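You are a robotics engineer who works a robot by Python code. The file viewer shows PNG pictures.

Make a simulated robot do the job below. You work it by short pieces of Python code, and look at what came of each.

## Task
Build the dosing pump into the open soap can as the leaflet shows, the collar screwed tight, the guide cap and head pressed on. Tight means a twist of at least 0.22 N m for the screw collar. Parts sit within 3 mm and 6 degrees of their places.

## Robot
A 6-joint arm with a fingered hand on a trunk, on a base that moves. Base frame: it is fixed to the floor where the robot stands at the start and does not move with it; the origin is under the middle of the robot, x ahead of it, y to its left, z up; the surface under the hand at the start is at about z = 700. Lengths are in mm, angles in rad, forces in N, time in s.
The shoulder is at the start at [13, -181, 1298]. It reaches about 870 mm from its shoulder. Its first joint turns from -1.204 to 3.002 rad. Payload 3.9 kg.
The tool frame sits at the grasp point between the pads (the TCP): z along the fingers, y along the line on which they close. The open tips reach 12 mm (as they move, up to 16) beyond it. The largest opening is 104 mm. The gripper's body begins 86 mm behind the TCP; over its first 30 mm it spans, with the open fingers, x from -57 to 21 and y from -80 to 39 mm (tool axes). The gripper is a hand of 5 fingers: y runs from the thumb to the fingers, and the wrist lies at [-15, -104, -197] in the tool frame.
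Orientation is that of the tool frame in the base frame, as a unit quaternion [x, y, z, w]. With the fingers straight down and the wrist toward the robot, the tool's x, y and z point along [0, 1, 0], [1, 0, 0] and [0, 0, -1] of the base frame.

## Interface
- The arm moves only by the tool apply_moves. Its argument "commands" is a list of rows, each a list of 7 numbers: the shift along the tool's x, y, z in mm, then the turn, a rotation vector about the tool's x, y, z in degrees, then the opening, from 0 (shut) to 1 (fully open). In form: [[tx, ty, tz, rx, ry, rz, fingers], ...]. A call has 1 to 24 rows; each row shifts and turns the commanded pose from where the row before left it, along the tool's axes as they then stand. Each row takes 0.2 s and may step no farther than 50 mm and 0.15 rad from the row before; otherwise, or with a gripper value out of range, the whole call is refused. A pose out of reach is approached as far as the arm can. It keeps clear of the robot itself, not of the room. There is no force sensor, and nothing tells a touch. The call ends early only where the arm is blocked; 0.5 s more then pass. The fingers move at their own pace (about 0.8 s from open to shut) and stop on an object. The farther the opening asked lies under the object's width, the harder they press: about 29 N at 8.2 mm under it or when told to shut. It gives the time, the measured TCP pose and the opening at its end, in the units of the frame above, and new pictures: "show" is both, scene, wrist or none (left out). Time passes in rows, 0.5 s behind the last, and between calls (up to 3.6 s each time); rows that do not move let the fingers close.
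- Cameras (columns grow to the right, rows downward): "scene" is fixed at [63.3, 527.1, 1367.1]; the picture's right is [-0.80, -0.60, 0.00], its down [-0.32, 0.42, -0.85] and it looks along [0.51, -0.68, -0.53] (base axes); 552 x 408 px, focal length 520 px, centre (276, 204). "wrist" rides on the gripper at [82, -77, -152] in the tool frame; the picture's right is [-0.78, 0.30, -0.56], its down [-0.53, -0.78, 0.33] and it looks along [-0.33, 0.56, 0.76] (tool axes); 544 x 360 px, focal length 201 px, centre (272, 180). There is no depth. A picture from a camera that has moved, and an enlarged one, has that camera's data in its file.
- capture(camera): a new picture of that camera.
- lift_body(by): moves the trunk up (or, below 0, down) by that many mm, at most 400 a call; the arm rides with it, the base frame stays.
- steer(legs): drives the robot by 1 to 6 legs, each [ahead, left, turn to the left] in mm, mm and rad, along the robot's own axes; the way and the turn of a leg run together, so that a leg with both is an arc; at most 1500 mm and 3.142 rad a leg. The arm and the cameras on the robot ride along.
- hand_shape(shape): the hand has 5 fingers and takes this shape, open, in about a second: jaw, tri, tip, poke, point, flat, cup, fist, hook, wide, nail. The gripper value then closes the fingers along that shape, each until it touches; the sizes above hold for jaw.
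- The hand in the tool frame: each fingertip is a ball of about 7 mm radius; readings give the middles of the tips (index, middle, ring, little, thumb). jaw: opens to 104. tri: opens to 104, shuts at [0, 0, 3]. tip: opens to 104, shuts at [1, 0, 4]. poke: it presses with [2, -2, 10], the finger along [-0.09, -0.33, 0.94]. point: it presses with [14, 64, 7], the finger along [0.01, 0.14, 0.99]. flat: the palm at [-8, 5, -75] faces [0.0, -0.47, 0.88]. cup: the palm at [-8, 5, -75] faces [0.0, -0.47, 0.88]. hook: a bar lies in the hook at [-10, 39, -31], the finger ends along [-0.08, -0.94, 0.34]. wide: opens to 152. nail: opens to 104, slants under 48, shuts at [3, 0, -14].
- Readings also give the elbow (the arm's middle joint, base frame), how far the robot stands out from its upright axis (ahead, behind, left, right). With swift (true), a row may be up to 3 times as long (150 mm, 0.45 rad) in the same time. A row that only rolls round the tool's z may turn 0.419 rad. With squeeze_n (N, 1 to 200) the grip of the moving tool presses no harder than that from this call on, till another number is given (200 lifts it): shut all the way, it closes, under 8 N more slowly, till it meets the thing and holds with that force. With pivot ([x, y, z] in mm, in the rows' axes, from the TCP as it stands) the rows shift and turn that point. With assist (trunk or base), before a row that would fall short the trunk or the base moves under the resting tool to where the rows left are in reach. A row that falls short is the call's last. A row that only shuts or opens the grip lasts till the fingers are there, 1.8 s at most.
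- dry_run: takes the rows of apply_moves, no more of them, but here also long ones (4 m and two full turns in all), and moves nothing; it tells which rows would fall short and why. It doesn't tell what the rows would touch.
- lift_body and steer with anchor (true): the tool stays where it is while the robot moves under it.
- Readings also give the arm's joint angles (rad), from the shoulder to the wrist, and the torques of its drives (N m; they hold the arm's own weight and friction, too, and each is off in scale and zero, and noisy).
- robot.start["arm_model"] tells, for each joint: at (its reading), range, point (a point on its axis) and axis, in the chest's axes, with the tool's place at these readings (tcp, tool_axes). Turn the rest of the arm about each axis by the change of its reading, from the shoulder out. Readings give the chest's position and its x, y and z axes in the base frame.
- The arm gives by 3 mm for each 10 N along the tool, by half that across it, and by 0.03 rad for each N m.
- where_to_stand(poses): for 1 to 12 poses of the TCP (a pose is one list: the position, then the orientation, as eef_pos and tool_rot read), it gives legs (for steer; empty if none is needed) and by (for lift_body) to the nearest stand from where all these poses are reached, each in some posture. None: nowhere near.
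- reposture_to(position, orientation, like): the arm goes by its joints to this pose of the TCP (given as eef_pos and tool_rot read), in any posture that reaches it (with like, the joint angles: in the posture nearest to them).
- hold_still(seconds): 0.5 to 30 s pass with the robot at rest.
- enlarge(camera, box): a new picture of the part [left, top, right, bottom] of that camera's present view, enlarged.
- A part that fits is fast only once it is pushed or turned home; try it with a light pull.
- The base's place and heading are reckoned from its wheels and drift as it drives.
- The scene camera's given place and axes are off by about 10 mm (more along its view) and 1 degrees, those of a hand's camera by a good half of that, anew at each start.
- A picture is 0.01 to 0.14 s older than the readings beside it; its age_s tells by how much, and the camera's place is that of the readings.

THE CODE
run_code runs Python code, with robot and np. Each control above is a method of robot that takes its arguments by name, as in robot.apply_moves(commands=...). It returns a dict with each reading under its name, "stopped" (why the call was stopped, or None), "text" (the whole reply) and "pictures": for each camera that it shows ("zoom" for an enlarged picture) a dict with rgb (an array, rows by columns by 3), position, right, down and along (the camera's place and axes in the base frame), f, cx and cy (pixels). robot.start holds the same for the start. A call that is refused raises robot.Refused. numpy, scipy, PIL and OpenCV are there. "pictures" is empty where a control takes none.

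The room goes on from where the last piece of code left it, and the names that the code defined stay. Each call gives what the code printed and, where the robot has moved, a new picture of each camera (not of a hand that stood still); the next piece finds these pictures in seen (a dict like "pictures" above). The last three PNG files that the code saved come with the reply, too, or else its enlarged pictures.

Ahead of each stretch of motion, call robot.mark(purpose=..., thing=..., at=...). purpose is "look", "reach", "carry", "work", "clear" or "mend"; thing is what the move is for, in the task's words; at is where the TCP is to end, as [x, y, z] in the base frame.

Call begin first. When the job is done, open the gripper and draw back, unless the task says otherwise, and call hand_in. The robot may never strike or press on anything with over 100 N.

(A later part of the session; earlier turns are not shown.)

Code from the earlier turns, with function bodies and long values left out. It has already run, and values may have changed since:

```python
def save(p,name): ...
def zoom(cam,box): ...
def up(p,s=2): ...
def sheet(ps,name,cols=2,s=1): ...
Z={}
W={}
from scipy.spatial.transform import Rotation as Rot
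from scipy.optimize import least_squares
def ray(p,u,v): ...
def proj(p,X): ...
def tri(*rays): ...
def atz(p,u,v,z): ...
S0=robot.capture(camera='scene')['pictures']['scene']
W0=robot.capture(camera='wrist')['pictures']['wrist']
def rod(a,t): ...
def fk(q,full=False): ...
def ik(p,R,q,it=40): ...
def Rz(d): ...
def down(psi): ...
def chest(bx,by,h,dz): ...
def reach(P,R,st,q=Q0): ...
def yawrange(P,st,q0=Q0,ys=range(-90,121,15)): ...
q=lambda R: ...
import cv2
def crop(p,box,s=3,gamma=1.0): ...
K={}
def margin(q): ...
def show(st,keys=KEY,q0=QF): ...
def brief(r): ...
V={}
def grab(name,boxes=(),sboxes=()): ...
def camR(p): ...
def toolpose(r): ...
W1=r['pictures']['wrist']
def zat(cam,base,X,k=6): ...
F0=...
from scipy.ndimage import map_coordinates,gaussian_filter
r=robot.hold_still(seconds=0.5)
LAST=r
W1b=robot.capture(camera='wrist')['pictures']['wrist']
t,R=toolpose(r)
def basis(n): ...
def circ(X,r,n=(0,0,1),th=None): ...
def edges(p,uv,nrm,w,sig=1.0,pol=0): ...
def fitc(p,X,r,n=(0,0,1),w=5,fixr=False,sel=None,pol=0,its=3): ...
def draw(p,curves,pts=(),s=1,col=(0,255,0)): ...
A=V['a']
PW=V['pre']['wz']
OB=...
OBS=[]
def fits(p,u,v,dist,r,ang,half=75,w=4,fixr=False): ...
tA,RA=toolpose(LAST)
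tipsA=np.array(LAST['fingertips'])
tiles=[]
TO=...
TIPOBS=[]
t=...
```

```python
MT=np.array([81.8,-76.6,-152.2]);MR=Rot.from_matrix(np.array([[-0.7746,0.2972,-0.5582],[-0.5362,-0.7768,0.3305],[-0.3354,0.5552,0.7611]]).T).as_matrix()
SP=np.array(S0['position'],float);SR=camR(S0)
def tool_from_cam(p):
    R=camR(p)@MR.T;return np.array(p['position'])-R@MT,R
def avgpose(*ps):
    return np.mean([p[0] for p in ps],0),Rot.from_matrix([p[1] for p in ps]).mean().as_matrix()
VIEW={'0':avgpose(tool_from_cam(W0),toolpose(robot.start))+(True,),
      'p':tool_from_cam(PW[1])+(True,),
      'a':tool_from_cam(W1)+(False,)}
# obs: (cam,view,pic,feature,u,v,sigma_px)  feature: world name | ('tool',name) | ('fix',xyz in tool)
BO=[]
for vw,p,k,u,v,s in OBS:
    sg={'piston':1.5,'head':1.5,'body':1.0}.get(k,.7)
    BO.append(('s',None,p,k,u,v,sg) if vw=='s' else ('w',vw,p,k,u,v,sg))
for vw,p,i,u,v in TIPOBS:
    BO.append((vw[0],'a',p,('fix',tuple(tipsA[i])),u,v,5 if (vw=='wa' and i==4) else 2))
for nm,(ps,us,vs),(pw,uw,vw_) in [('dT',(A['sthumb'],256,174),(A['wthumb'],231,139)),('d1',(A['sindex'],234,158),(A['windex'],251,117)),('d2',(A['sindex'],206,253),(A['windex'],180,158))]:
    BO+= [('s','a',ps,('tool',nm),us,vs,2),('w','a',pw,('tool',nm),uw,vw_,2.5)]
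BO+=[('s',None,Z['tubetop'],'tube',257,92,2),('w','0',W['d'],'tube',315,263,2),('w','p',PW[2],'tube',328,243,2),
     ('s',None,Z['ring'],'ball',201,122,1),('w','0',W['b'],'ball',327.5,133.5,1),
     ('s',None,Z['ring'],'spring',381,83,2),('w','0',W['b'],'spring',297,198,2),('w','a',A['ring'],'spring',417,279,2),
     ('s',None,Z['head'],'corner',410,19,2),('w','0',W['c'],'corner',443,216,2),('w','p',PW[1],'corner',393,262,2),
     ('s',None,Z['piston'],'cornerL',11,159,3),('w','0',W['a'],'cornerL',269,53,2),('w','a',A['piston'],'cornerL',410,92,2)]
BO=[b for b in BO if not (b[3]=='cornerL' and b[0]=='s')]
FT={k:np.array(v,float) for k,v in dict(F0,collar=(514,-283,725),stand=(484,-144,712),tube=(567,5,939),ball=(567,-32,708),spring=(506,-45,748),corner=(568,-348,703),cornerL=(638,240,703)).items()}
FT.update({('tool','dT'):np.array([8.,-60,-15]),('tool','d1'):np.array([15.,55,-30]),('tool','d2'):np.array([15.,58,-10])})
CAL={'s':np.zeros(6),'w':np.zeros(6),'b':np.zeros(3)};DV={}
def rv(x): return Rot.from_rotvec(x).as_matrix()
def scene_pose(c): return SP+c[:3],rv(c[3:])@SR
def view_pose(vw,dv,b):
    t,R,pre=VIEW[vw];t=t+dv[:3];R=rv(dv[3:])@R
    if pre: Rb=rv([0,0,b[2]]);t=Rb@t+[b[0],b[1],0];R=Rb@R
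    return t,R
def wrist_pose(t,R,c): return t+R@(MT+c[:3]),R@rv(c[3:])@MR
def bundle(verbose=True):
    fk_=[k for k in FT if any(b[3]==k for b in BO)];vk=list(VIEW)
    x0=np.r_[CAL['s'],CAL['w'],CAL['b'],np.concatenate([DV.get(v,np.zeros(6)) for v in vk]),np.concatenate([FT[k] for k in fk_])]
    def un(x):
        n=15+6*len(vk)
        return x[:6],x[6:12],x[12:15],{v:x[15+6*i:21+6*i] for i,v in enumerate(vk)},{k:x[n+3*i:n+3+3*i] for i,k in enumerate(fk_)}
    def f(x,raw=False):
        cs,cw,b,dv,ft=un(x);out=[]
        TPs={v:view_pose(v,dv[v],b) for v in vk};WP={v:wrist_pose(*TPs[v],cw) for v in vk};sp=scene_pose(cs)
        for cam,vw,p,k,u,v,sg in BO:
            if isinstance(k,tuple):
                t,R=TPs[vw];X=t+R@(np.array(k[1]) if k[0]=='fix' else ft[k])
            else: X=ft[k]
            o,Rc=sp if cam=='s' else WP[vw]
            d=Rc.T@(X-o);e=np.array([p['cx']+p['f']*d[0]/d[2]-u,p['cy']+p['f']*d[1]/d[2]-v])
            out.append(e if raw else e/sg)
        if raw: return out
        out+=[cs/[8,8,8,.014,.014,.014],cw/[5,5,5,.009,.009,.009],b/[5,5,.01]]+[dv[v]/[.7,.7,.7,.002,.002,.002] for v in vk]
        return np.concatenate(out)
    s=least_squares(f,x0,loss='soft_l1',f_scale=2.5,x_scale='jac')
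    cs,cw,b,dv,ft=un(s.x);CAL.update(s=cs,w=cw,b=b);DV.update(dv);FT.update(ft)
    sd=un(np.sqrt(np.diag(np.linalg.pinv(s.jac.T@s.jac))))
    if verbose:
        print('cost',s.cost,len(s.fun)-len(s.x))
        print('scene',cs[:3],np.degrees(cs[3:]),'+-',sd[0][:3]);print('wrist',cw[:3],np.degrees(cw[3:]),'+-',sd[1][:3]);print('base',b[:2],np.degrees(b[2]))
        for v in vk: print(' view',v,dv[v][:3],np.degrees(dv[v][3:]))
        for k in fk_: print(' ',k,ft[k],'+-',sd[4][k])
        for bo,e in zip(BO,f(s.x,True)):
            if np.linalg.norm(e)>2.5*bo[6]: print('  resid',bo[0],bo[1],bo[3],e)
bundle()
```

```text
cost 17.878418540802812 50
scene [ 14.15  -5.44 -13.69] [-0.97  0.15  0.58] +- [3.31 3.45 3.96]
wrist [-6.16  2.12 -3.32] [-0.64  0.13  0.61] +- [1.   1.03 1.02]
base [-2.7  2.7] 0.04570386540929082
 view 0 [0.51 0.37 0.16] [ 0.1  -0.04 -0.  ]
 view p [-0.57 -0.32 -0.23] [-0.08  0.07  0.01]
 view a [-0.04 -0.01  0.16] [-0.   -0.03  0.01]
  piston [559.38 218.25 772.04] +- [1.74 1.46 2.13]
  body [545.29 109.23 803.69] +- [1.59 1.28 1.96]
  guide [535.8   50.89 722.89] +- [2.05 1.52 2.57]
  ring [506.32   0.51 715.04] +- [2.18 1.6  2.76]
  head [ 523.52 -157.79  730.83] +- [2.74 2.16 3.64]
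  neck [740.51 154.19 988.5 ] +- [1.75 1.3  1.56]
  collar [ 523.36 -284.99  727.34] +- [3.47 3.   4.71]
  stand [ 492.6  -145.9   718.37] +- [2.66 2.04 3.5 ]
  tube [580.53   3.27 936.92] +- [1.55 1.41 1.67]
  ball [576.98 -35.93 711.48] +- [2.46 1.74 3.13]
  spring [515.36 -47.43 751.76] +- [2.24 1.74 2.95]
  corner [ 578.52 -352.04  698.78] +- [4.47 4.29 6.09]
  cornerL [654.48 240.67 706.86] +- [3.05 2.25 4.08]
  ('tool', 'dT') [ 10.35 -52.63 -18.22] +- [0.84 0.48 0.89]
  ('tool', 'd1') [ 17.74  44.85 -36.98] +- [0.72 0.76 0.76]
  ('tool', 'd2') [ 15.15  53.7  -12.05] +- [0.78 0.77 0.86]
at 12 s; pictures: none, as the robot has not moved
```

```python
def fixp(p,vw=None,pose=None):
    o=dict(p)
    if np.linalg.norm(np.array(p['position'])-SP)<1: t,R=scene_pose(CAL['s'])
    else:
        if pose is None: pose=view_pose(vw,DV.get(vw,np.zeros(6)),CAL['b']) if vw else tool_from_cam(p)
        t,R=wrist_pose(*pose,CAL['w'])
    o.update(position=t,right=R[:,0],down=R[:,1],along=R[:,2]);return o
def onplane(p,u,v,P0,n):
    o,d=ray(p,u,v);return o+d*((np.asarray(P0)-o)@n)/(d@n)
ps=fixp(A['stips']);t,R=view_pose('a',DV['a'],CAL['b'])
for nm,u,v,x in [('ring PIP',207,132,-18),('ring DIP',288,134,-18),('ring PIP low',210,154,-25),('ring DIP low',290,153,-25),('thumb base',370,90,0),('palm low',200,66,15),('index out',55,150,9)]:
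    print(nm,R.T@(onplane(ps,u,v,t+R@[x,0,0],R[:,0])-t))
pz=fixp(Z['can'])
n=np.array([.988,-.157,0])
for nm,u,v in [('handle foot L',203,172),('foot L left edge',168,172),('handle left edge',182,110),('handle top',240,55),('handle top R',330,29),('foot R',365,130),('neck base',90,192)]:
    print(nm,onplane(pz,u,v,FT['neck'],n)-FT['neck'])
pr=fixp(Z['ring'])
def height(p,X,r,u,v):
    # z of a point seen at the near side of a vertical cylinder about X
    d=(p['position']-X);d[2]=0;d/=np.linalg.norm(d)
    return onplane(p,u,v,X+d*r,d)[2]
print('ring flange bottom',height(fixp(K['ring']),FT['ring'],19.1,277,371),'bore bottom',height(fixp(K['ring']),FT['ring'],-12.8,277,179))
print('guide bottom',height(fixp(K['guide']),FT['guide'],16,268,384),'collar bottom',height(fixp(K['collar']),FT['collar'],25,270,421))
print('spring stand bottom',height(pr,FT['spring'],13.5,380,228),'tube stand bottom',height(pr,FT['tube'],10,101,215),'top',height(pr,FT['tube'],10,97,89))
pb=fixp(Z['body']);print('body stand bottom',height(pb,FT['body'],17,237,381),'top',height(pb,FT['body'],17,234,288),'flange top',height(pb,FT['body'],18.5,226,192),height(pb,FT['body'],18.5,226,202))
ph=fixp(Z['head']);print('head bottom',height(ph,FT['head'],11.5,235,335),'small stand bottom',height(ph,FT['stand'],5.5,293,381))
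pp=fixp(Z['piston']);print('piston stand bottom',height(pp,FT['piston'],14,284,343),'top',height(pp,FT['piston'],14,282,320),'piston head top',height(pp,FT['piston'],8.6,279,294))
```

```text
ring PIP [-18.    24.26 -36.6 ]
ring DIP [-18.    -1.22 -38.23]
ring PIP low [-25.    26.32 -25.94]
ring DIP low [-25.     0.66 -28.63]
thumb base [  0.   -31.99 -62.67]
palm low [ 15.    13.14 -72.34]
index out [  9.    61.96 -39.3 ]
handle foot L [ -7.89 -49.63 -32.69]
foot L left edge [ -5.32 -33.47 -26.8 ]
handle left edge [ -7.14 -44.96   0.79]
handle top [-12.11 -76.19  18.31]
handle top R [ -19.44 -122.37   17.5 ]
foot R [ -21.33 -134.23  -40.02]
neck base [  0.42   2.63 -23.7 ]
ring flange bottom 711.3739150044141 bore bottom 705.9219202117904
guide bottom 707.3617308714947 collar bottom 702.4421577786453
spring stand bottom 706.8930160433337 tube stand bottom 708.1101196127127 top 756.9944752025043
body stand bottom 707.4322668151044 top 741.9675293147947 flange top 777.7755471887781 774.3077823951152
head bottom 705.0400686913891 small stand bottom 704.6149699339484
piston stand bottom 709.2351911006052 top 717.5387149191315 piston head top 720.7971333944402
at 12 s; pictures: none, as the robot has not moved
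```

```python
from scipy.spatial.transform import Slerp
from scipy.interpolate import PchipInterpolator
print(LAST['robot x, y, heading'],LAST['chest position'])
_t,_R=view_pose('a',DV['a'],CAL['b'])
CMD={'p':np.array(LAST['eef_pos'],float),'R':toolpose(LAST)[1],'g':1.0}
def mkrows(poses):
    p,R=CMD['p'],CMD['R'];rows=[]
    for P,Q,g in poses:
        rows.append([float(x) for x in np.r_[R.T@(P-p),np.degrees(Rot.from_matrix(R.T@Q).as_rotvec()),g]]);p,R=P,Q
    return rows
def plan(wps,v=42,w=7.5,ease=True,nmin=1):
    # wps: list of (pos, R|yaw|None, grip|None); a smooth path through them, eased at both ends
    Ps=[CMD['p']];Rs=[CMD['R']];Gs=[CMD['g']]
    for P,R,g in wps:
        Ps.append(np.array(P,float));Rs.append(Rs[-1] if R is None else down(R) if np.isscalar(R) else R);Gs.append(Gs[-1] if g is None else g)
    L=[max(np.linalg.norm(Ps[i+1]-Ps[i])/v,np.degrees(Rot.from_matrix(Rs[i].T@Rs[i+1]).magnitude())/w,1e-3) for i in range(len(wps))]
    s=np.r_[0,np.cumsum(L)]
    fp=PchipInterpolator(s,np.array(Ps));fr=Slerp(s,Rot.from_matrix(Rs))
    n=max(int(np.ceil(s[-1]+(1.6 if ease else 0))),nmin)
    while True:
        wt=np.ones(n)
        if ease and n>=4: wt[0]=.45;wt[-2]=.7;wt[-1]=.3
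        elif ease and n>=2: wt[-1]=.5
        u=np.minimum(np.cumsum(wt)/wt.sum()*s[-1],s[-1])
        poses=[(fp(x),fr(x).as_matrix(),float(np.interp(x,s,Gs))) for x in u]
        a=np.array(mkrows(poses))
        if np.linalg.norm(a[:,:3],axis=1).max()<49.5 and np.linalg.norm(a[:,3:6],axis=1).max()<8.5: return poses
        n+=1
def yaw(R): return np.degrees(np.arctan2(R[1,1],R[0,1]))
def run(poses,check=True,quiet=False,**kw):
    global LAST
    for i in range(0,len(poses),24):
        ch=poses[i:i+24];rows=mkrows(ch)
        r=robot.apply_moves(commands=rows,**kw);LAST=r
        CMD.update(p=ch[-1][0].copy(),R=ch[-1][1].copy(),g=ch[-1][2])
        t,R=toolpose(r)
        if not quiet or r['stopped']:
            print('t',r['time_s'],'cmd',CMD['p'],'err',t-CMD['p'],'rot err',np.degrees(Rot.from_matrix(R@CMD['R'].T).as_rotvec()),'yaw %.1f'%yaw(R),'gap',r['finger_gap'],'stopped',r['stopped'])
        if r['stopped']: print(r['text']);return r
    if not quiet: print(' tips',r['fingertips'][0],r['fingertips'][1],r['fingertips'][4],'q',r['joint angles'],'tau',r['joint torques'],'chest',r['chest position'])
    return r
def dry(poses):
    rows=mkrows(poses)
    if len(rows)>24:
        k=int(np.ceil(len(poses)/23));rows=mkrows(poses[k-1:-1:k]+[poses[-1]])
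    r=robot.dry_run(commands=rows);print(len(poses),'rows; dry:',r['text']);return r
def hold(n=1,g=None): return [(CMD['p'].copy(),CMD['R'].copy(),CMD['g'] if g is None else g)]*n
ring=FT['ring']
ps=plan([((505,25,985),40,.6),((505,1,930),43,.47),((505.5,0.5,800),43,.47)])
dry(ps)
for P,R,g in ps: print(P,round(yaw(R),1),round(g,2))
```

```text
[41.1, 88.3, 0.494] [17.1, 74.3, 1346.2]
9 rows; dry: every row is in reach
fingertips at the last pose, as now bent (base frame): [[542.0, 45.0, 798.0], [555.0, 33.0, 797.0], [518.0, -24.0, 856.0], [525.0, -33.0, 863.0], [462.0, -42.0, 799.0]]
[ 509.63   88.66 1033.02] 30.4 0.93
[ 506.44   53.37 1012.99] 35.0 0.77
[505.01  27.06 987.68] 39.5 0.62
[505.     6.94 954.57] 41.7 0.52
[505.01   0.89 916.91] 43.0 0.47
[505.1    0.66 879.16] 43.0 0.47
[505.27   0.54 840.25] 43.0 0.47
[505.43   0.5  812.23] 43.0 0.47
[505.5   0.5 800. ] 43.0 0.47
at 12 s; pictures: scene, wrist
```

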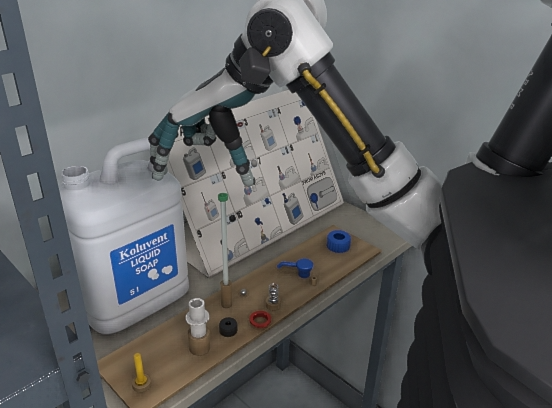

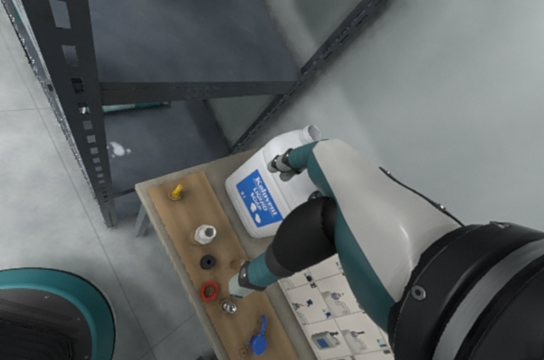

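```python
robot.mark(purpose='reach',thing='gasket',at=[506,0,712])
ps=plan([((498,25,985),40,.6),((497,1,930),43,.47),((500,0.5,800),43,.47)])
r=run(ps)
def wcap(): return robot.capture(camera='wrist')['pictures']['wrist']
def addview(name):
    p=wcap();VIEW[name]=avgpose(tool_from_cam(p),toolpose(LAST))+(False,);V[name]={'w':p}
    print('cam-tool',tool_from_cam(p)[0]-toolpose(LAST)[0],'view-cmd',VIEW[name][0]-CMD['p'])
    return fixp(p,name)
wb=addview('b')
SF=fixp(S0)
for k in ['ring','guide','body','piston','head']: V['b'][k]=zat('wrist',wb,FT[k],5)
V['b']['s']=zat('scene',SF,CMD['p']+[0,0,5],5)
sheet([V['b'][k] for k in ['ring','guide','body','piston','head','s']],'a.png')
```

```text
t 14.3 cmd [500.    0.5 800. ] err [-1.  -0.4 -1.9] rot err [ 0.11 -0.05 -0.18] yaw 42.8 gap 48.0 stopped None
 tips [9.2, 31.3, 4.2] [-9.0, 31.2, 3.8] [-0.5, -32.4, 2.1] q [-0.279, 0.342, 0.0, 1.848, 0.447, -0.915, -0.202] tau [5.88, 3.47, 0.06, 7.26, -0.55, 1.08, 0.09] chest [16.9, 72.5, 1346.2]
cam-tool [-0.99  1.45  1.38] view-cmd [-1.49  0.33 -1.21]
at 14 s; pictures: scene, wrist, a.png
```

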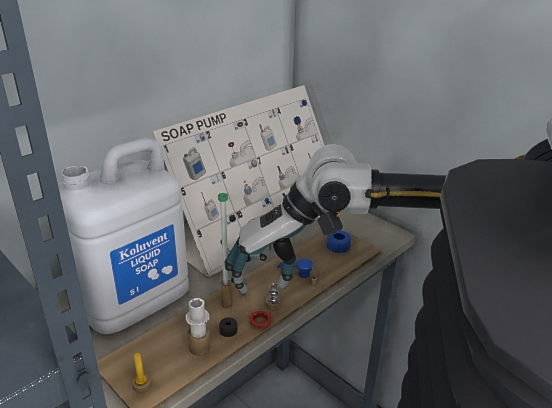

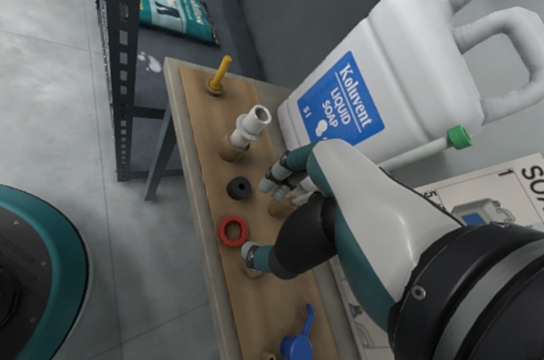

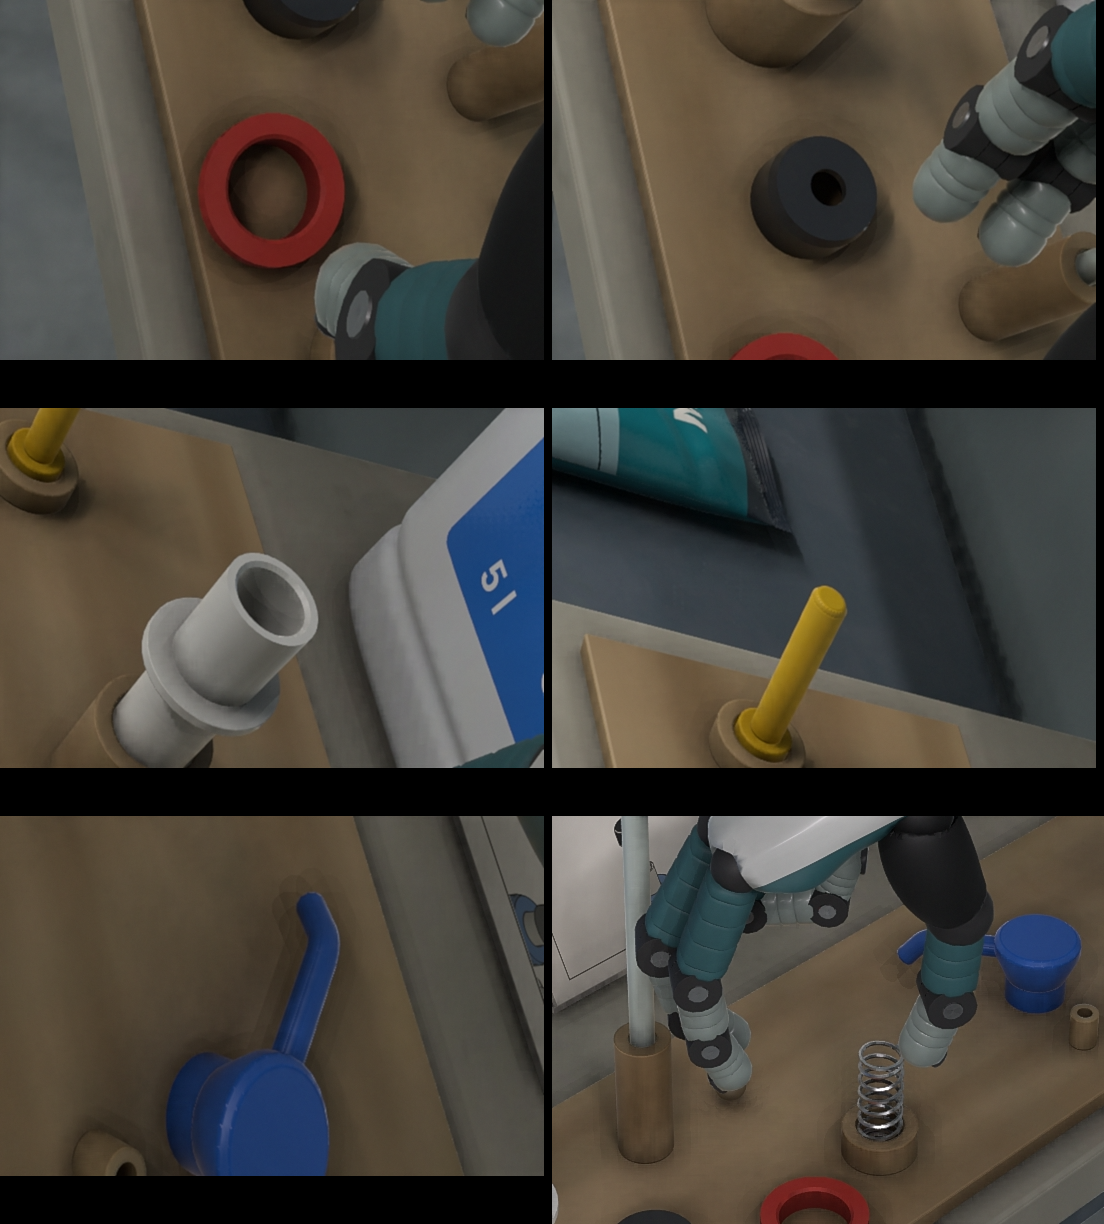

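```python
RAD={'ring':19.05,'guide':5.1,'body':11.9,'piston':4.3,'head':16.7,'collar':12.3,'stand':2.8,'neck':17.0}
TILES=[]
def tile(p,X,curves,half=(90,70),s=2,gamma=1):
    u,v=proj(p,X);H,Wd=p['rgb'].shape[:2]
    l=int(min(max(u-half[0],0),Wd-2*half[0]));t=int(min(max(v-half[1],0),H-2*half[1]))
    TILES.append(draw(crop(p,(l,t,l+2*half[0],t+2*half[1]),s,gamma),curves,[X]))
def flush(name='a.png',cols=3):
    sheet(TILES,name,cols);TILES.clear()
def obsc(vw,p,k,uv=None,sg=.8,w=7,r=None,add=True):
    pf=fixp(p,vw);X0=FT[k] if uv is None else atz(pf,*uv,FT[k][2])
    X,r1,e,n=fitc(pf,X0,r or RAD[k],w=w)
    u,v=proj(pf,X);print(k,'dX',X-FT[k],'r %.2f e %.2f n %d'%(r1,e,n))
    if add: BO.append(('w' if vw else 's',vw,p,k,u,v,sg))
    tile(pf,X,[circ(X,r1)],(110,90),1.6)
def obst(vw,cam,p,i,uv,ang,sg=2,half=70):
    pf=fixp(p,vw);tl=np.array(LAST['fingertips'][i]);t,R=view_pose(vw,DV.get(vw,np.zeros(6)),CAL['b']);Xp=t+R@tl
    if uv is None: uv=proj(pf,Xp)
    X,r1,e,n,d=fits(pf,*uv,np.linalg.norm(Xp-pf['position']),8.2 if i==4 else 6.85,ang,half=half,w=6,fixr=True)
    print('tip',i,proj(pf,X)-proj(pf,Xp),'e %.2f n %d'%(e,n))
    BO.append((cam,vw,p,('fix',tuple(tl)),*proj(pf,X),sg));tile(pf,X,[circ(X,r1,d)],(110,90),1.6)
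B=V['b']
obsc('b',B['ring'],'ring',(272,190));obsc('b',B['guide'],'guide',(276,187),w=4);obsc('b',B['body'],'body',(274,191),w=4,sg=1.2);obsc('b',B['piston'],'piston',(277,194),w=3,sg=2);obsc('b',B['head'],'head',(273,315),w=5,sg=2.5)
BO.append(('w','b',B['body'],'cornerL',231,38,2.5))
obst('b','w',B['guide'],0,(390,191),140);obst('b','w',B['guide'],1,(458,233),120)
obst('b','s',B['s'],0,(181,258),60);obst('b','s',B['s'],4,(371,227),130,sg=3,half=50)
flush();bundle()
```

```text
ring dX [-0.28 -1.46  0.  ] r 18.99 e 0.02 n 87
guide dX [-0.25 -1.73  0.  ] r 5.25 e 0.04 n 90
body dX [-0.73 -2.42  0.  ] r 11.96 e 0.01 n 78
piston dX [-0.63 -3.    0.  ] r 4.52 e 0.26 n 85
head dX [ 0.35 -0.78  0.  ] r 16.76 e 0.53 n 50
tip 0 [ 6.01 -0.61] e 0.19 n 35
tip 1 [ 1.18 -1.02] e 0.27 n 35
tip 0 [-7.18  1.63] e 0.26 n 35
tip 4 [-7.16  6.38] e 0.22 n 25
cost 25.417321155415586 70
scene [ 12.42  -2.95 -15.33] [-1.31  0.17  0.62] +- [2.63 2.85 2.63]
wrist [-4.88  1.8  -4.1 ] [-0.49 -0.09  0.65] +- [0.84 0.77 0.75]
base [-1.9   1.46] 0.08911620977614015
 view 0 [0.51 0.31 0.12] [ 0.1  -0.04  0.  ]
 view p [-0.55 -0.28 -0.17] [-0.06  0.07  0.01]
 view a [ 0.03 -0.41 -0.15] [ 0.01 -0.04  0.03]
 view b [-0.07  0.4   0.29] [-0.04  0.01 -0.02]
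  piston [558.81 216.96 770.92] +- [1.11 0.9  1.12]
  body [544.63 107.91 803.31] +- [0.81 0.69 0.91]
  guide [534.9   49.24 723.14] +- [0.93 0.78 1.14]
  ring [505.25  -1.1  715.78] +- [0.98 0.79 1.26]
  head [ 522.33 -158.8   732.98] +- [1.47 1.16 1.89]
  neck [740.99 153.8  987.84] +- [1.41 1.11 1.08]
  collar [ 521.71 -285.36  730.92] +- [2.01 1.56 2.54]
  stand [ 491.39 -147.2   720.41] +- [1.36 1.01 1.76]
  tube [580.04   2.46 937.3 ] +- [1.09 0.88 0.97]
  ball [575.9  -37.47 712.5 ] +- [1.23 0.96 1.56]
  spring [514.32 -48.88 752.84] +- [1.18 1.03 1.68]
  corner [ 576.34 -351.74  703.32] +- [2.84 2.79 3.72]
  cornerL [653.31 238.96 706.71] +- [1.93 1.63 2.38]
  ('tool', 'dT') [ 10.88 -53.21 -18.67] +- [0.8  0.44 0.87]
  ('tool', 'd1') [ 18.18  44.87 -36.98] +- [0.68 0.71 0.75]
  ('tool', 'd2') [ 15.51  53.63 -12.  ] +- [0.75 0.73 0.85]
  resid w a ('fix', (np.float64(0.1), np.float64(-59.3), np.float64(2.3))) [  3.46 -12.97]
at 14 s; pictures: a.png
```

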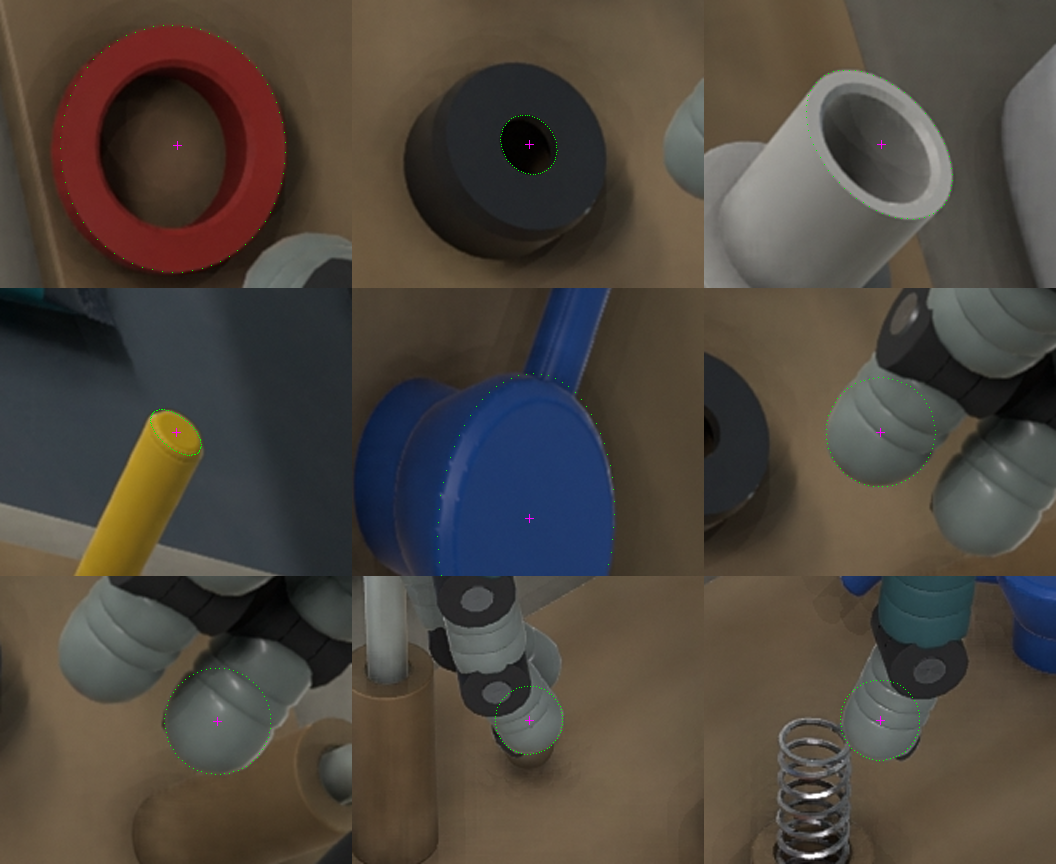

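```python
ps=plan([((505.8,-1.9,760),43,.47),((505.8,-1.9,720),43,.47)],v=22)
r=run(ps)
wb=addview('c')
V['c']['w1']=zat('wrist',wb,FT['ring'],4);V['c']['s']=zat('scene',SF,FT['ring']+[0,0,12],6)
V['c']['s2']=zat('scene',SF,FT['ring']+[0,0,100],2)
sheet([V['c'][k] for k in ['w1','s']],'a.png',2,1);sheet([V['c']['s2']],'b.png',1,2)
```

```text
t 15.9 cmd [505.8  -1.9 720. ] err [-0.3 -1.   0.1] rot err [ 0.11 -0.05 -0.18] yaw 42.8 gap 48.1 stopped None
 tips [9.2, 31.3, 4.2] [-9.0, 31.2, 3.8] [-0.5, -32.4, 2.1] q [-0.188, 0.274, 0.0, 1.532, 0.511, -0.728, -0.389] tau [7.48, 3.48, -0.08, 7.04, -0.52, 1.07, 0.1] chest [17.0, 72.7, 1346.2]
cam-tool [ 0.68 -0.32 -0.89] view-cmd [ 0.04 -1.16 -0.35]
at 16 s; pictures: scene, wrist, a.png, b.png
```

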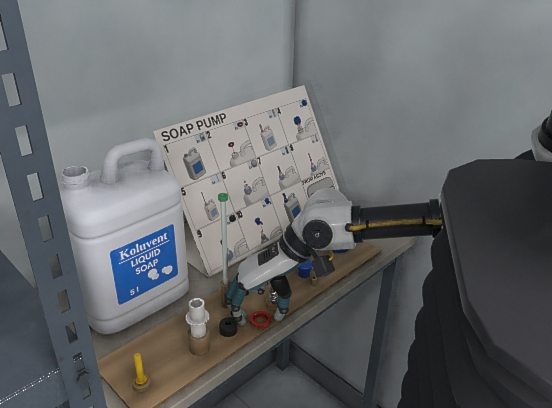

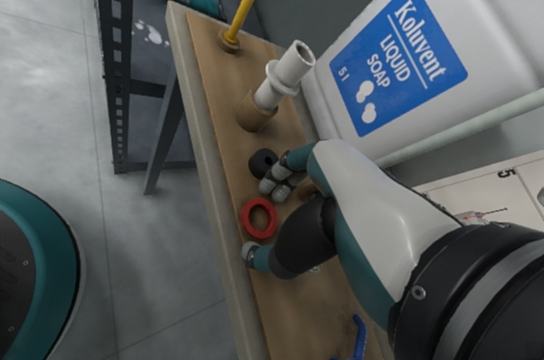

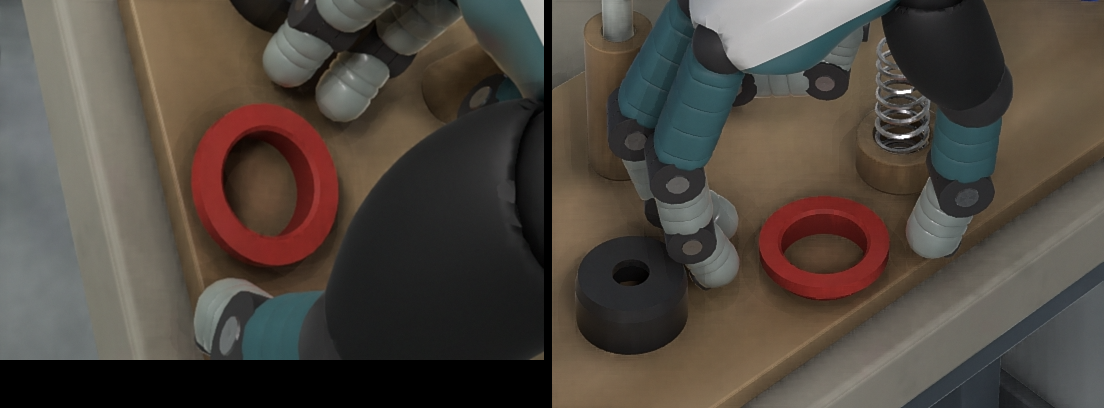

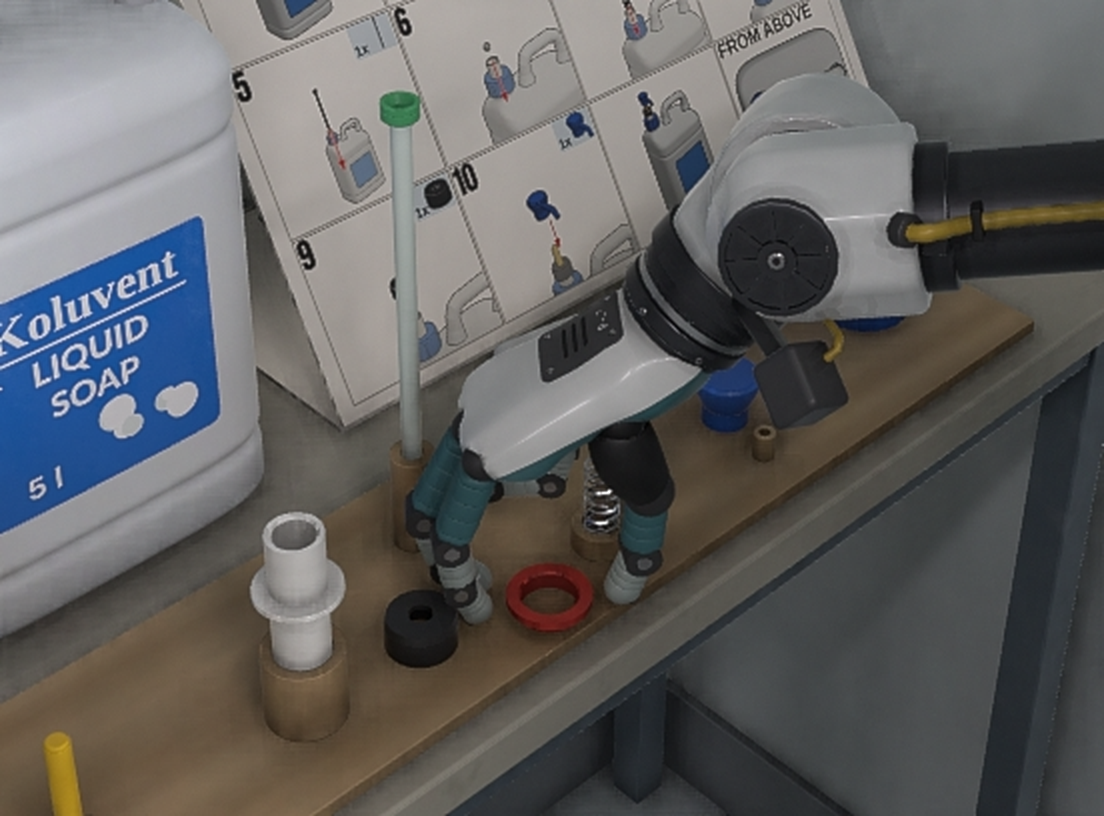

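```python
Cc=V['c']
obsc('c',Cc['w1'],'ring',w=5)
Cc['w2']=zat('wrist',wb,FT['body'],4);obsc('c',Cc['w2'],'body',w=5,sg=1.2)
obst('c','s',Cc['s'],0,(163,263),60,sg=1.5);obst('c','s',Cc['s'],4,(380,231),130,sg=2,half=60)
obst('c','w',Cc['w1'],1,None,120,sg=1.5)
flush();bundle()
def tipsw(vw):
    t,R=view_pose(vw,DV[vw],CAL['b']);return t+np.array(LAST['fingertips'])@R.T
print(tipsw('c')-FT['ring'])
```

```text
ring dX [-0.34 -0.53  0.  ] r 19.02 e 0.06 n 80
body dX [ 0.52 -0.58  0.  ] r 11.07 e 0.36 n 75
tip 0 [-5.28 -1.87] e 0.23 n 35
tip 4 [-3.79  4.04] e 0.24 n 30
tip 1 [-0.05  0.15] e 0.24 n 35
cost 30.14665716703224 80
scene [ 12.34  -2.66 -15.46] [-1.43  0.26  0.68] +- [2.48 2.64 2.29]
wrist [-4.66  1.87 -4.31] [-0.38 -0.16  0.59] +- [0.76 0.7  0.65]
base [-1.33  1.47] 0.07658280751173024
 view 0 [0.5  0.29 0.19] [ 0.1  -0.04 -0.  ]
 view p [-0.53 -0.26 -0.12] [-0.05  0.07  0.01]
 view a [ 0.06 -0.41 -0.24] [ 0.03 -0.01  0.01]
 view b [-0.28  0.14  0.31] [-0.02  0.02 -0.04]
 view c [ 0.16  0.26 -0.04] [-0.05 -0.05  0.04]
  piston [558.17 216.59 770.67] +- [0.97 0.7  0.92]
  body [544.16 107.55 803.34] +- [0.63 0.52 0.67]
  guide [534.27  48.81 723.37] +- [0.66 0.55 0.79]
  ring [504.63  -1.47 716.28] +- [0.68 0.55 0.83]
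  head [ 521.78 -158.95  733.85] +- [1.2  0.97 1.46]
  neck [740.97 153.93 987.31] +- [1.34 1.05 1.01]
  collar [ 521.1  -285.12  732.31] +- [1.69 1.29 1.91]
  stand [ 490.85 -147.42  721.32] +- [1.08 0.8  1.27]
  tube [579.87   2.37 937.35] +- [1.01 0.78 0.86]
  ball [575.25 -37.78 712.94] +- [0.95 0.77 1.17]
  spring [513.79 -49.19 753.36] +- [0.95 0.89 1.39]
  corner [ 575.54 -351.2   704.97] +- [2.49 2.53 3.08]
  cornerL [652.55 238.55 706.36] +- [1.8  1.46 2.22]
  ('tool', 'dT') [ 10.94 -53.3  -18.86] +- [0.77 0.41 0.88]
  ('tool', 'd1') [ 18.32  44.9  -36.91] +- [0.66 0.7  0.76]
  ('tool', 'd2') [ 15.64  53.61 -11.91] +- [0.74 0.72 0.86]
  resid w a ('fix', (np.float64(0.1), np.float64(-59.3), np.float64(2.3))) [  3.26 -14.21]
[[ 18.07  26.71  -0.75]
 [ 30.38  13.29  -0.37]
 [ 12.56 -24.84  58.49]
 [ 20.15 -33.64  65.08]
 [-22.03 -23.73   1.12]]
at 16 s; pictures: a.png
```

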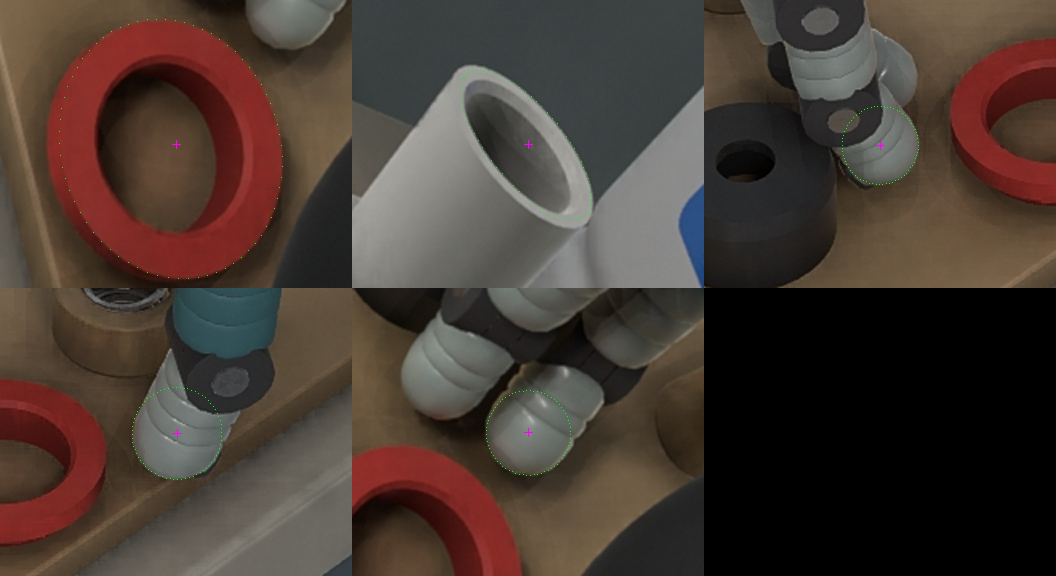

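```python
BO[:]=[b for b in BO if not (b[1]=='c' and b[3]=='body')]
BO[:]=[b for b in BO if not (b[0]=='w' and b[1]=='a' and isinstance(b[3],tuple) and b[3][0]=='fix' and b[3][1][1]<-50)]
P=CMD['p']+[-1.0,0.0,-1.2]
r=run([(P,CMD['R'],.47),(P,CMD['R'],0.0)],squeeze_n=8)
wb=addview('d')
V['d']['w1']=zat('wrist',wb,FT['ring'],4);V['d']['s']=zat('scene',SF,FT['ring']+[0,0,12],6)
sheet([V['d'][k] for k in ['w1','s']],'a.png',2,1)
```

```text
t 16.9 cmd [504.8  -1.9 718.8] err [ 0.1 -3.2  1.1] rot err [ 0.12 -0.3  -0.18] yaw 42.8 gap 30.8 stopped None
 tips [9.9, 21.7, 4.0] [-9.6, 22.3, 3.9] [0.5, -26.3, 3.0] q [-0.19, 0.274, 0.0, 1.534, 0.51, -0.724, -0.389] tau [5.11, 3.56, -0.43, 5.2, -0.42, 0.46, -0.05] chest [16.5, 72.8, 1346.3]
cam-tool [0.42 1.23 1.09] view-cmd [ 0.31 -2.59  1.64]
at 17 s; pictures: scene, wrist, a.png
```

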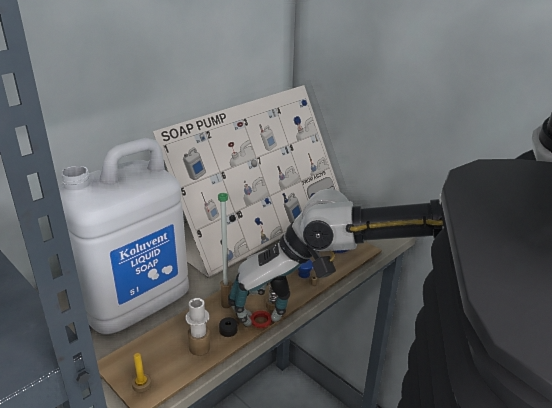

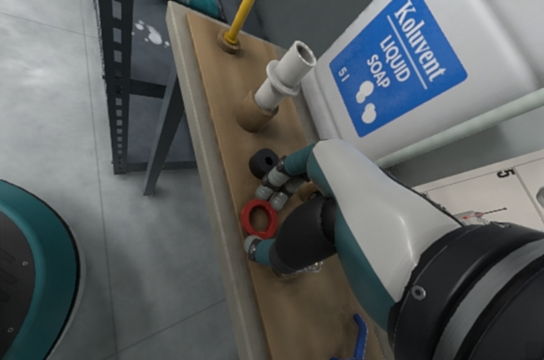

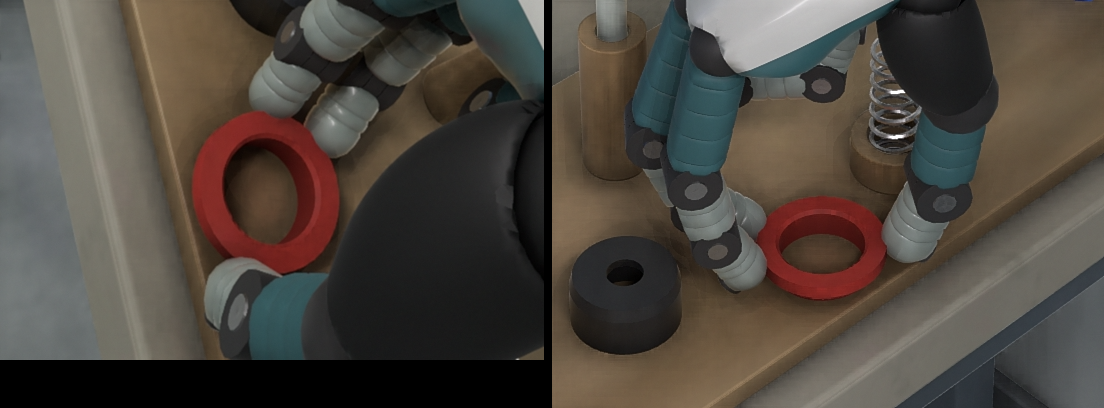

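```python
robot.mark(purpose='carry',thing='gasket',at=[741,154,994])
P=CMD['p'].copy()
r=run([(P+[0,0,d],CMD['R'],0.) for d in (4,12,26,45,60)])
wb=addview('e')
def fit3(ps,X,r,n=(0,0,1),w=4,fixr=True,its=4,fixn=False,sels=None,pol=0):
    # one circle (centre, normal, radius) fitted to several pictures
    X=np.array(X,float);n=np.array(n,float);th=np.linspace(0,2*np.pi,120,endpoint=False)
    for it in range(its):
        a,b,n=basis(n);D=[]
        for j,p in enumerate(ps):
            uv=proj(p,circ(X,r,n,th));tg=proj(p,circ(X,r,n,th+.01))-uv
            nr=np.stack([tg[:,1],-tg[:,0]],1);nr/=np.linalg.norm(nr,axis=1)[:,None]
            nr*=np.sign(((uv-proj(p,X))*nr).sum(1))[:,None]
            E,g=edges(p,uv,nr,w if it<2 else max(2,w/2),pol=pol);ok=g>max(1.0,0.15*np.percentile(g,70))
            if sels and sels[j]: ok&=sels[j](uv-proj(p,X))
            D.append((p,E,nr,ok))
        def f(x):
            c=circ(X+x[:3],r+(0 if fixr else x[5]),n+(0 if fixn else x[3]*a+x[4]*b),th)
            return np.r_[np.concatenate([((proj(p,c)-E)*nr).sum(1)[ok] for p,E,nr,ok in D]),x[:3]*.02]
        s=least_squares(f,np.zeros(6),loss='cauchy',f_scale=.5,x_scale=[1,1,1,.05,.05,1])
        X=X+s.x[:3]
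        if not fixn: n=n+s.x[3]*a+s.x[4]*b;n/=np.linalg.norm(n)
        if not fixr: r+=s.x[5]
    for p in ps: tile(p,X,[circ(X,r,n)],(110,90),1.6)
    return X,n,r,float(np.median(np.abs(s.fun)))
def vpose(vw): return view_pose(vw,DV.get(vw,np.zeros(6)),CAL['b'])
t,R=vpose('e');Xg=t+R@[0,-1,3]
pw=fixp(zat('wrist',wb,Xg,6),'e');psn=fixp(zat('scene',SF,Xg,6))
X,n,rr,e=fit3([pw,psn],Xg,19.05,w=8);print(R.T@(X-t),np.degrees(n[:2]),e)
flush()
```

```text
t 18.5 cmd [504.8  -1.9 778.8] err [-0.8 -1.6  0.1] rot err [ 0.06 -0.15 -0.18] yaw 42.8 gap 30.9 stopped None
 tips [9.9, 21.7, 4.0] [-9.6, 22.3, 3.9] [0.1, -24.6, 2.7] q [-0.255, 0.335, 0.0, 1.761, 0.469, -0.862, -0.248] tau [5.96, 4.2, -0.2, 7.16, -0.43, 0.96, 0.07] chest [16.9, 72.6, 1346.2]
cam-tool [-0.5  -0.41 -2.04] view-cmd [-1.05 -1.8  -0.92]
[ 1.54 -0.25  3.99] [-6.35  2.12] 0.516624783284557
at 18 s; pictures: scene, wrist, a.png
```

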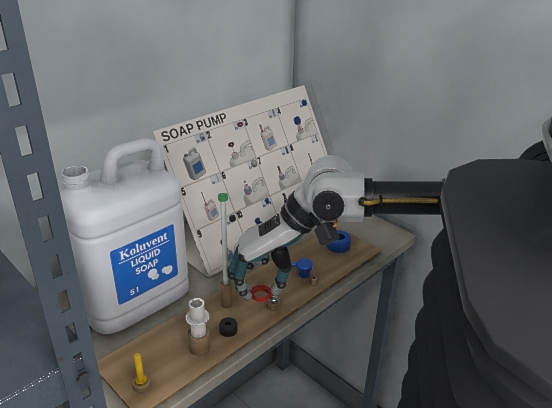

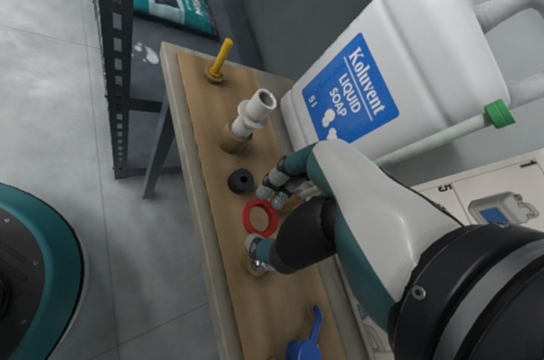

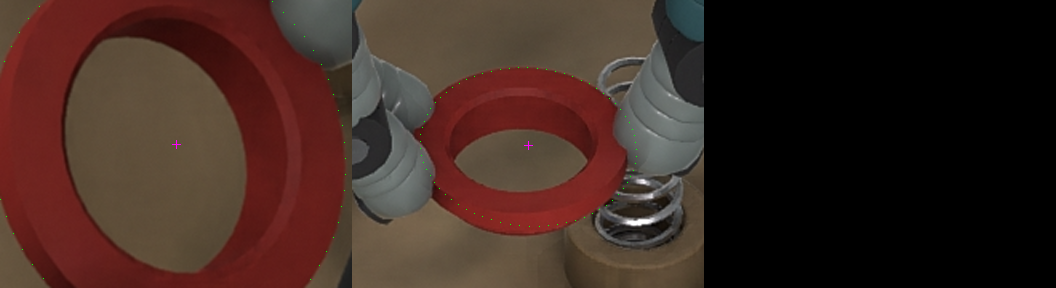

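```python
class Part:
    def __init__(s,prof,skip=(),lines=True):
        s.prof=np.array(prof,float);s.skip=skip;s.lines=lines
        s.z0=s.prof[:,1].min()-1;s.k=10
        H=int((s.prof[:,1].max()+1-s.z0)*s.k)+2;Wd=int((s.prof[:,0].max()+1)*s.k)+2
        m=np.zeros((H,Wd),np.uint8);cv2.fillPoly(m,[np.round(np.c_[s.prof[:,0]*s.k,(s.prof[:,1]-s.z0)*s.k]).astype(np.int32)],1)
        s.m=cv2.erode(m,np.ones((5,5),np.uint8),borderType=cv2.BORDER_REPLICATE)
    def hidden(s,P,c,L=70):
        d=c-P;d/=np.linalg.norm(d,axis=1)[:,None]
        Q=P[:,None,:]+d[:,None,:]*np.arange(.4,L,.4)[None,:,None]
        i=((Q[...,2]-s.z0)*s.k).astype(int);j=(np.hypot(Q[...,0],Q[...,1])*s.k).astype(int)
        ok=(i>=0)&(i<s.m.shape[0])&(j<s.m.shape[1])
        return (s.m[np.clip(i,0,s.m.shape[0]-1),np.clip(j,0,s.m.shape[1]-1)]*ok).any(1)
    def samples(s,c):
        P=[];T=[]
        for i,(r,z) in enumerate(s.prof):
            if r<.5 or i in s.skip: continue
            th=np.linspace(0,2*np.pi,int(max(24,r*6)),endpoint=False)
            P.append(np.c_[r*np.cos(th),r*np.sin(th),np.full(len(th),z)]);T.append(np.c_[-np.sin(th),np.cos(th),0*th])
        az=np.arctan2(c[1],c[0]);D=np.hypot(c[0],c[1])
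        if s.lines:
          for (r0,z0),(r1,z1) in zip(s.prof,np.roll(s.prof,-1,0)):
            if z0-z1>3 and min(r0,r1)>.5 and abs(r0-r1)<.25*(z0-z1):   # outer walls run downward
                u=np.linspace(.08,.92,int(min(60,max(4,(z0-z1)))));r=r0+(r1-r0)*u;z=z0+(z1-z0)*u
                k=(r1-r0)/(z1-z0)
                cs=(r+k*(c[2]-z))/D;g=np.abs(cs)<.98
                for sg in (1,-1):
                    a=az+sg*np.arccos(np.clip(cs,-1,1))
                    P.append(np.c_[r*np.cos(a),r*np.sin(a),z][g]);T.append(np.c_[k*np.cos(a),k*np.sin(a),1+0*a][g])
        P=np.concatenate(P);T=np.concatenate(T);v=~s.hidden(P,c)
        return P[v],T[v]
def frame(n):
    a,b,n=basis(n);return np.array([a,b,n]).T
def handcaps(vw):
    t,R=vpose(vw);tp=np.array(LAST['fingertips']);caps=[]
    for i in (0,1):
        a=tp[i];k=np.array([a[0],min(a[1]+20,46),a[2]-30]);caps+=[(a,k,8),(k,np.array([a[0],28,-82]),11)]
    a=tp[4];k=np.array([0,a[1]-8,-22]);caps+=[(a,k,9.5),(k,np.array([0,-32,-65]),14)]
    return [(t+R@a,t+R@b,r) for a,b,r in caps]
def capmask(Pw,o,caps):
    hid=np.zeros(len(Pw),bool);d=Pw-o;L=np.linalg.norm(d,axis=1);d=d/L[:,None]
    for a,b,r in caps:
        for u in np.linspace(0,1,8):
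            c=a+(b-a)*u-o;s=d@c
            hid|=(np.linalg.norm(c-s[:,None]*d,axis=1)<r)&(s<L+r*.3)
    return hid
def fitp(pics,part,X,n=(0,0,1),w=(8,5,3,2),free='xyzn',caps=(),occ=(),show=True,half=(130,110),zc=0,sc=1.4,zr=None,gamma=.8,mask=None):
    X=np.array(X,float);n=np.array(n,float);n/=np.linalg.norm(n)
    fm=np.array(['x' in free,'y' in free,'z' in free,'n' in free,'n' in free],float)
    for ww in list(w)+[None]:
        F=frame(n);D=[]
        for p in pics:
            P,T=part.samples(F.T@(p['position']-X))
            if zr: g=(P[:,2]>=zr[0])&(P[:,2]<=zr[1]);P,T=P[g],T[g]
            Pw=X+P@F.T;v=~capmask(Pw,p['position'],caps)
            for pt,Xo,no in occ:
                Fo=frame(no);v&=~pt.hidden((Pw-Xo)@Fo,Fo.T@(p['position']-Xo),L=110)
            P,T,Pw=P[v],T[v],Pw[v]
            if ww is None:
                if show: tile(p,X+n*zc,[Pw],half,sc,gamma)
                continue
            uv=proj(p,Pw);tg=proj(p,Pw+.05*T@F.T)-uv
            nr=np.stack([tg[:,1],-tg[:,0]],1);nr/=np.linalg.norm(nr,axis=1)[:,None]+1e-9
            E,g=edges(p,uv,nr,ww);ok=g>1.2
            D.append((p,P[ok],E[ok],nr[ok],np.minimum(1,g[ok]/4)))
        if ww is None: break
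        def f(x):
            x=x*fm;F2=rv(np.cross(n,x[3]*F[:,0]+x[4]*F[:,1]))@F
            return np.concatenate([((proj(p,X+x[:3]+P@F2.T)-E)*nr).sum(1)*g for p,P,E,nr,g in D]+[x[:3]*.03,x[3:]*.5])
        s=least_squares(f,np.zeros(5),loss='cauchy',f_scale=max(.5,ww/6),x_scale=[1,1,1,.05,.05])
        x=s.x*fm;X=X+x[:3];n=rv(np.cross(n,x[3]*F[:,0]+x[4]*F[:,1]))@n
    return X,n,round(float(np.median(np.abs(s.fun))),2)
GASK=Part([(13.6,0),(19.03,0),(19.03,-4),(16.3,-4),(16.3,-9),(12.7,-9),(12.7,-.9)],skip=(3,4))
print(fitp([fixp(Z['ring']),fixp(V['b']['ring'],'b')],GASK,FT['ring'],w=(4,3,2)),FT['ring'])
X,n,e=fitp([pw,psn],GASK,t+R@[0,-.5,2.5],caps=handcaps('e'),w=(8,6,4,3,2),half=(170,150),sc=1.1);print(R.T@(X-t),np.degrees(n[:2]),e)
flush(cols=2)
```

```text
(array([504.65,  -1.51, 716.22]), array([ 0., -0.,  1.]), 0.24) [504.63  -1.47 716.28]
[0.98 0.34 3.35] [-0.38  1.13] 0.44
at 18 s; pictures: a.png
```

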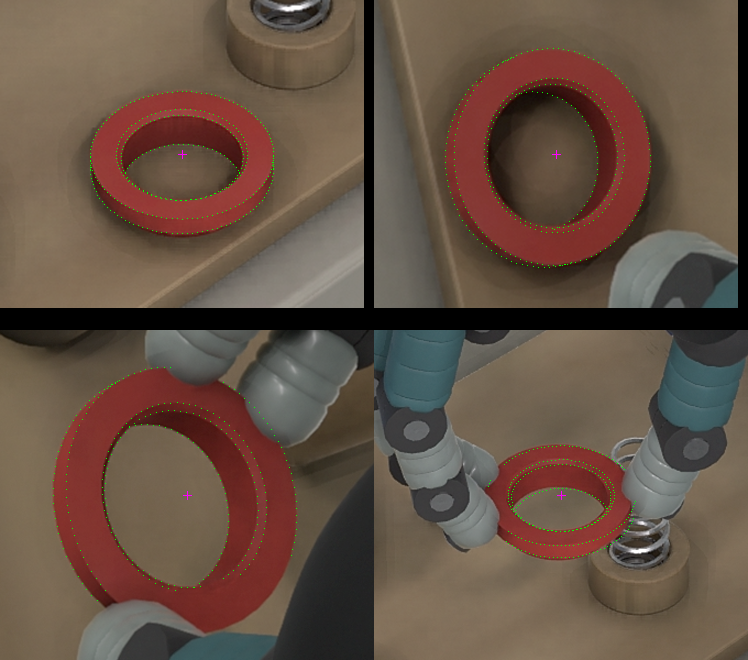

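```python
ps=plan([((502,-2,930),43,0.),((520,25,1000),43,0.),((640,110,1045),43,0.),((725,150,1035),43,0.),((741.5,154.5,1012),43,0.)])
dry(ps)
r=run(ps)
wb=addview('f');t,R=vpose('f')
Xg=t+R@[1,.3,3.3]
V['f']['w']=zat('wrist',wb,(Xg+FT['neck'])/2,4);V['f']['s']=zat('scene',SF,(Xg+FT['neck'])/2,6)
sheet([V['f']['w'],V['f']['s']],'a.png')
```

```text
14 rows; dry: every row is in reach
fingertips at the last pose, as now bent (base frame): [[751.0, 175.0, 1008.0], [764.0, 162.0, 1008.0], [754.0, 131.0, 1076.0], [762.0, 122.0, 1082.0], [724.0, 137.0, 1009.0]]
t 22.2 cmd [ 741.5  154.5 1012. ] err [-1.7 -3.3  0.6] rot err [ 0.    0.   -0.18] yaw 42.8 gap 30.9 stopped None
 tips [9.9, 21.7, 4.0] [-9.6, 22.3, 3.9] [0.1, -24.6, 2.7] q [0.75, 0.164, 0.0, 1.227, 0.319, -1.36, -0.293] tau [25.75, 2.0, 0.05, 7.77, -0.44, 1.09, 0.1] chest [20.6, 74.1, 1346.1]
cam-tool [ 2.11  1.45 -0.89] view-cmd [-0.65 -2.57  0.16]
at 22 s; pictures: scene, wrist, a.png
```

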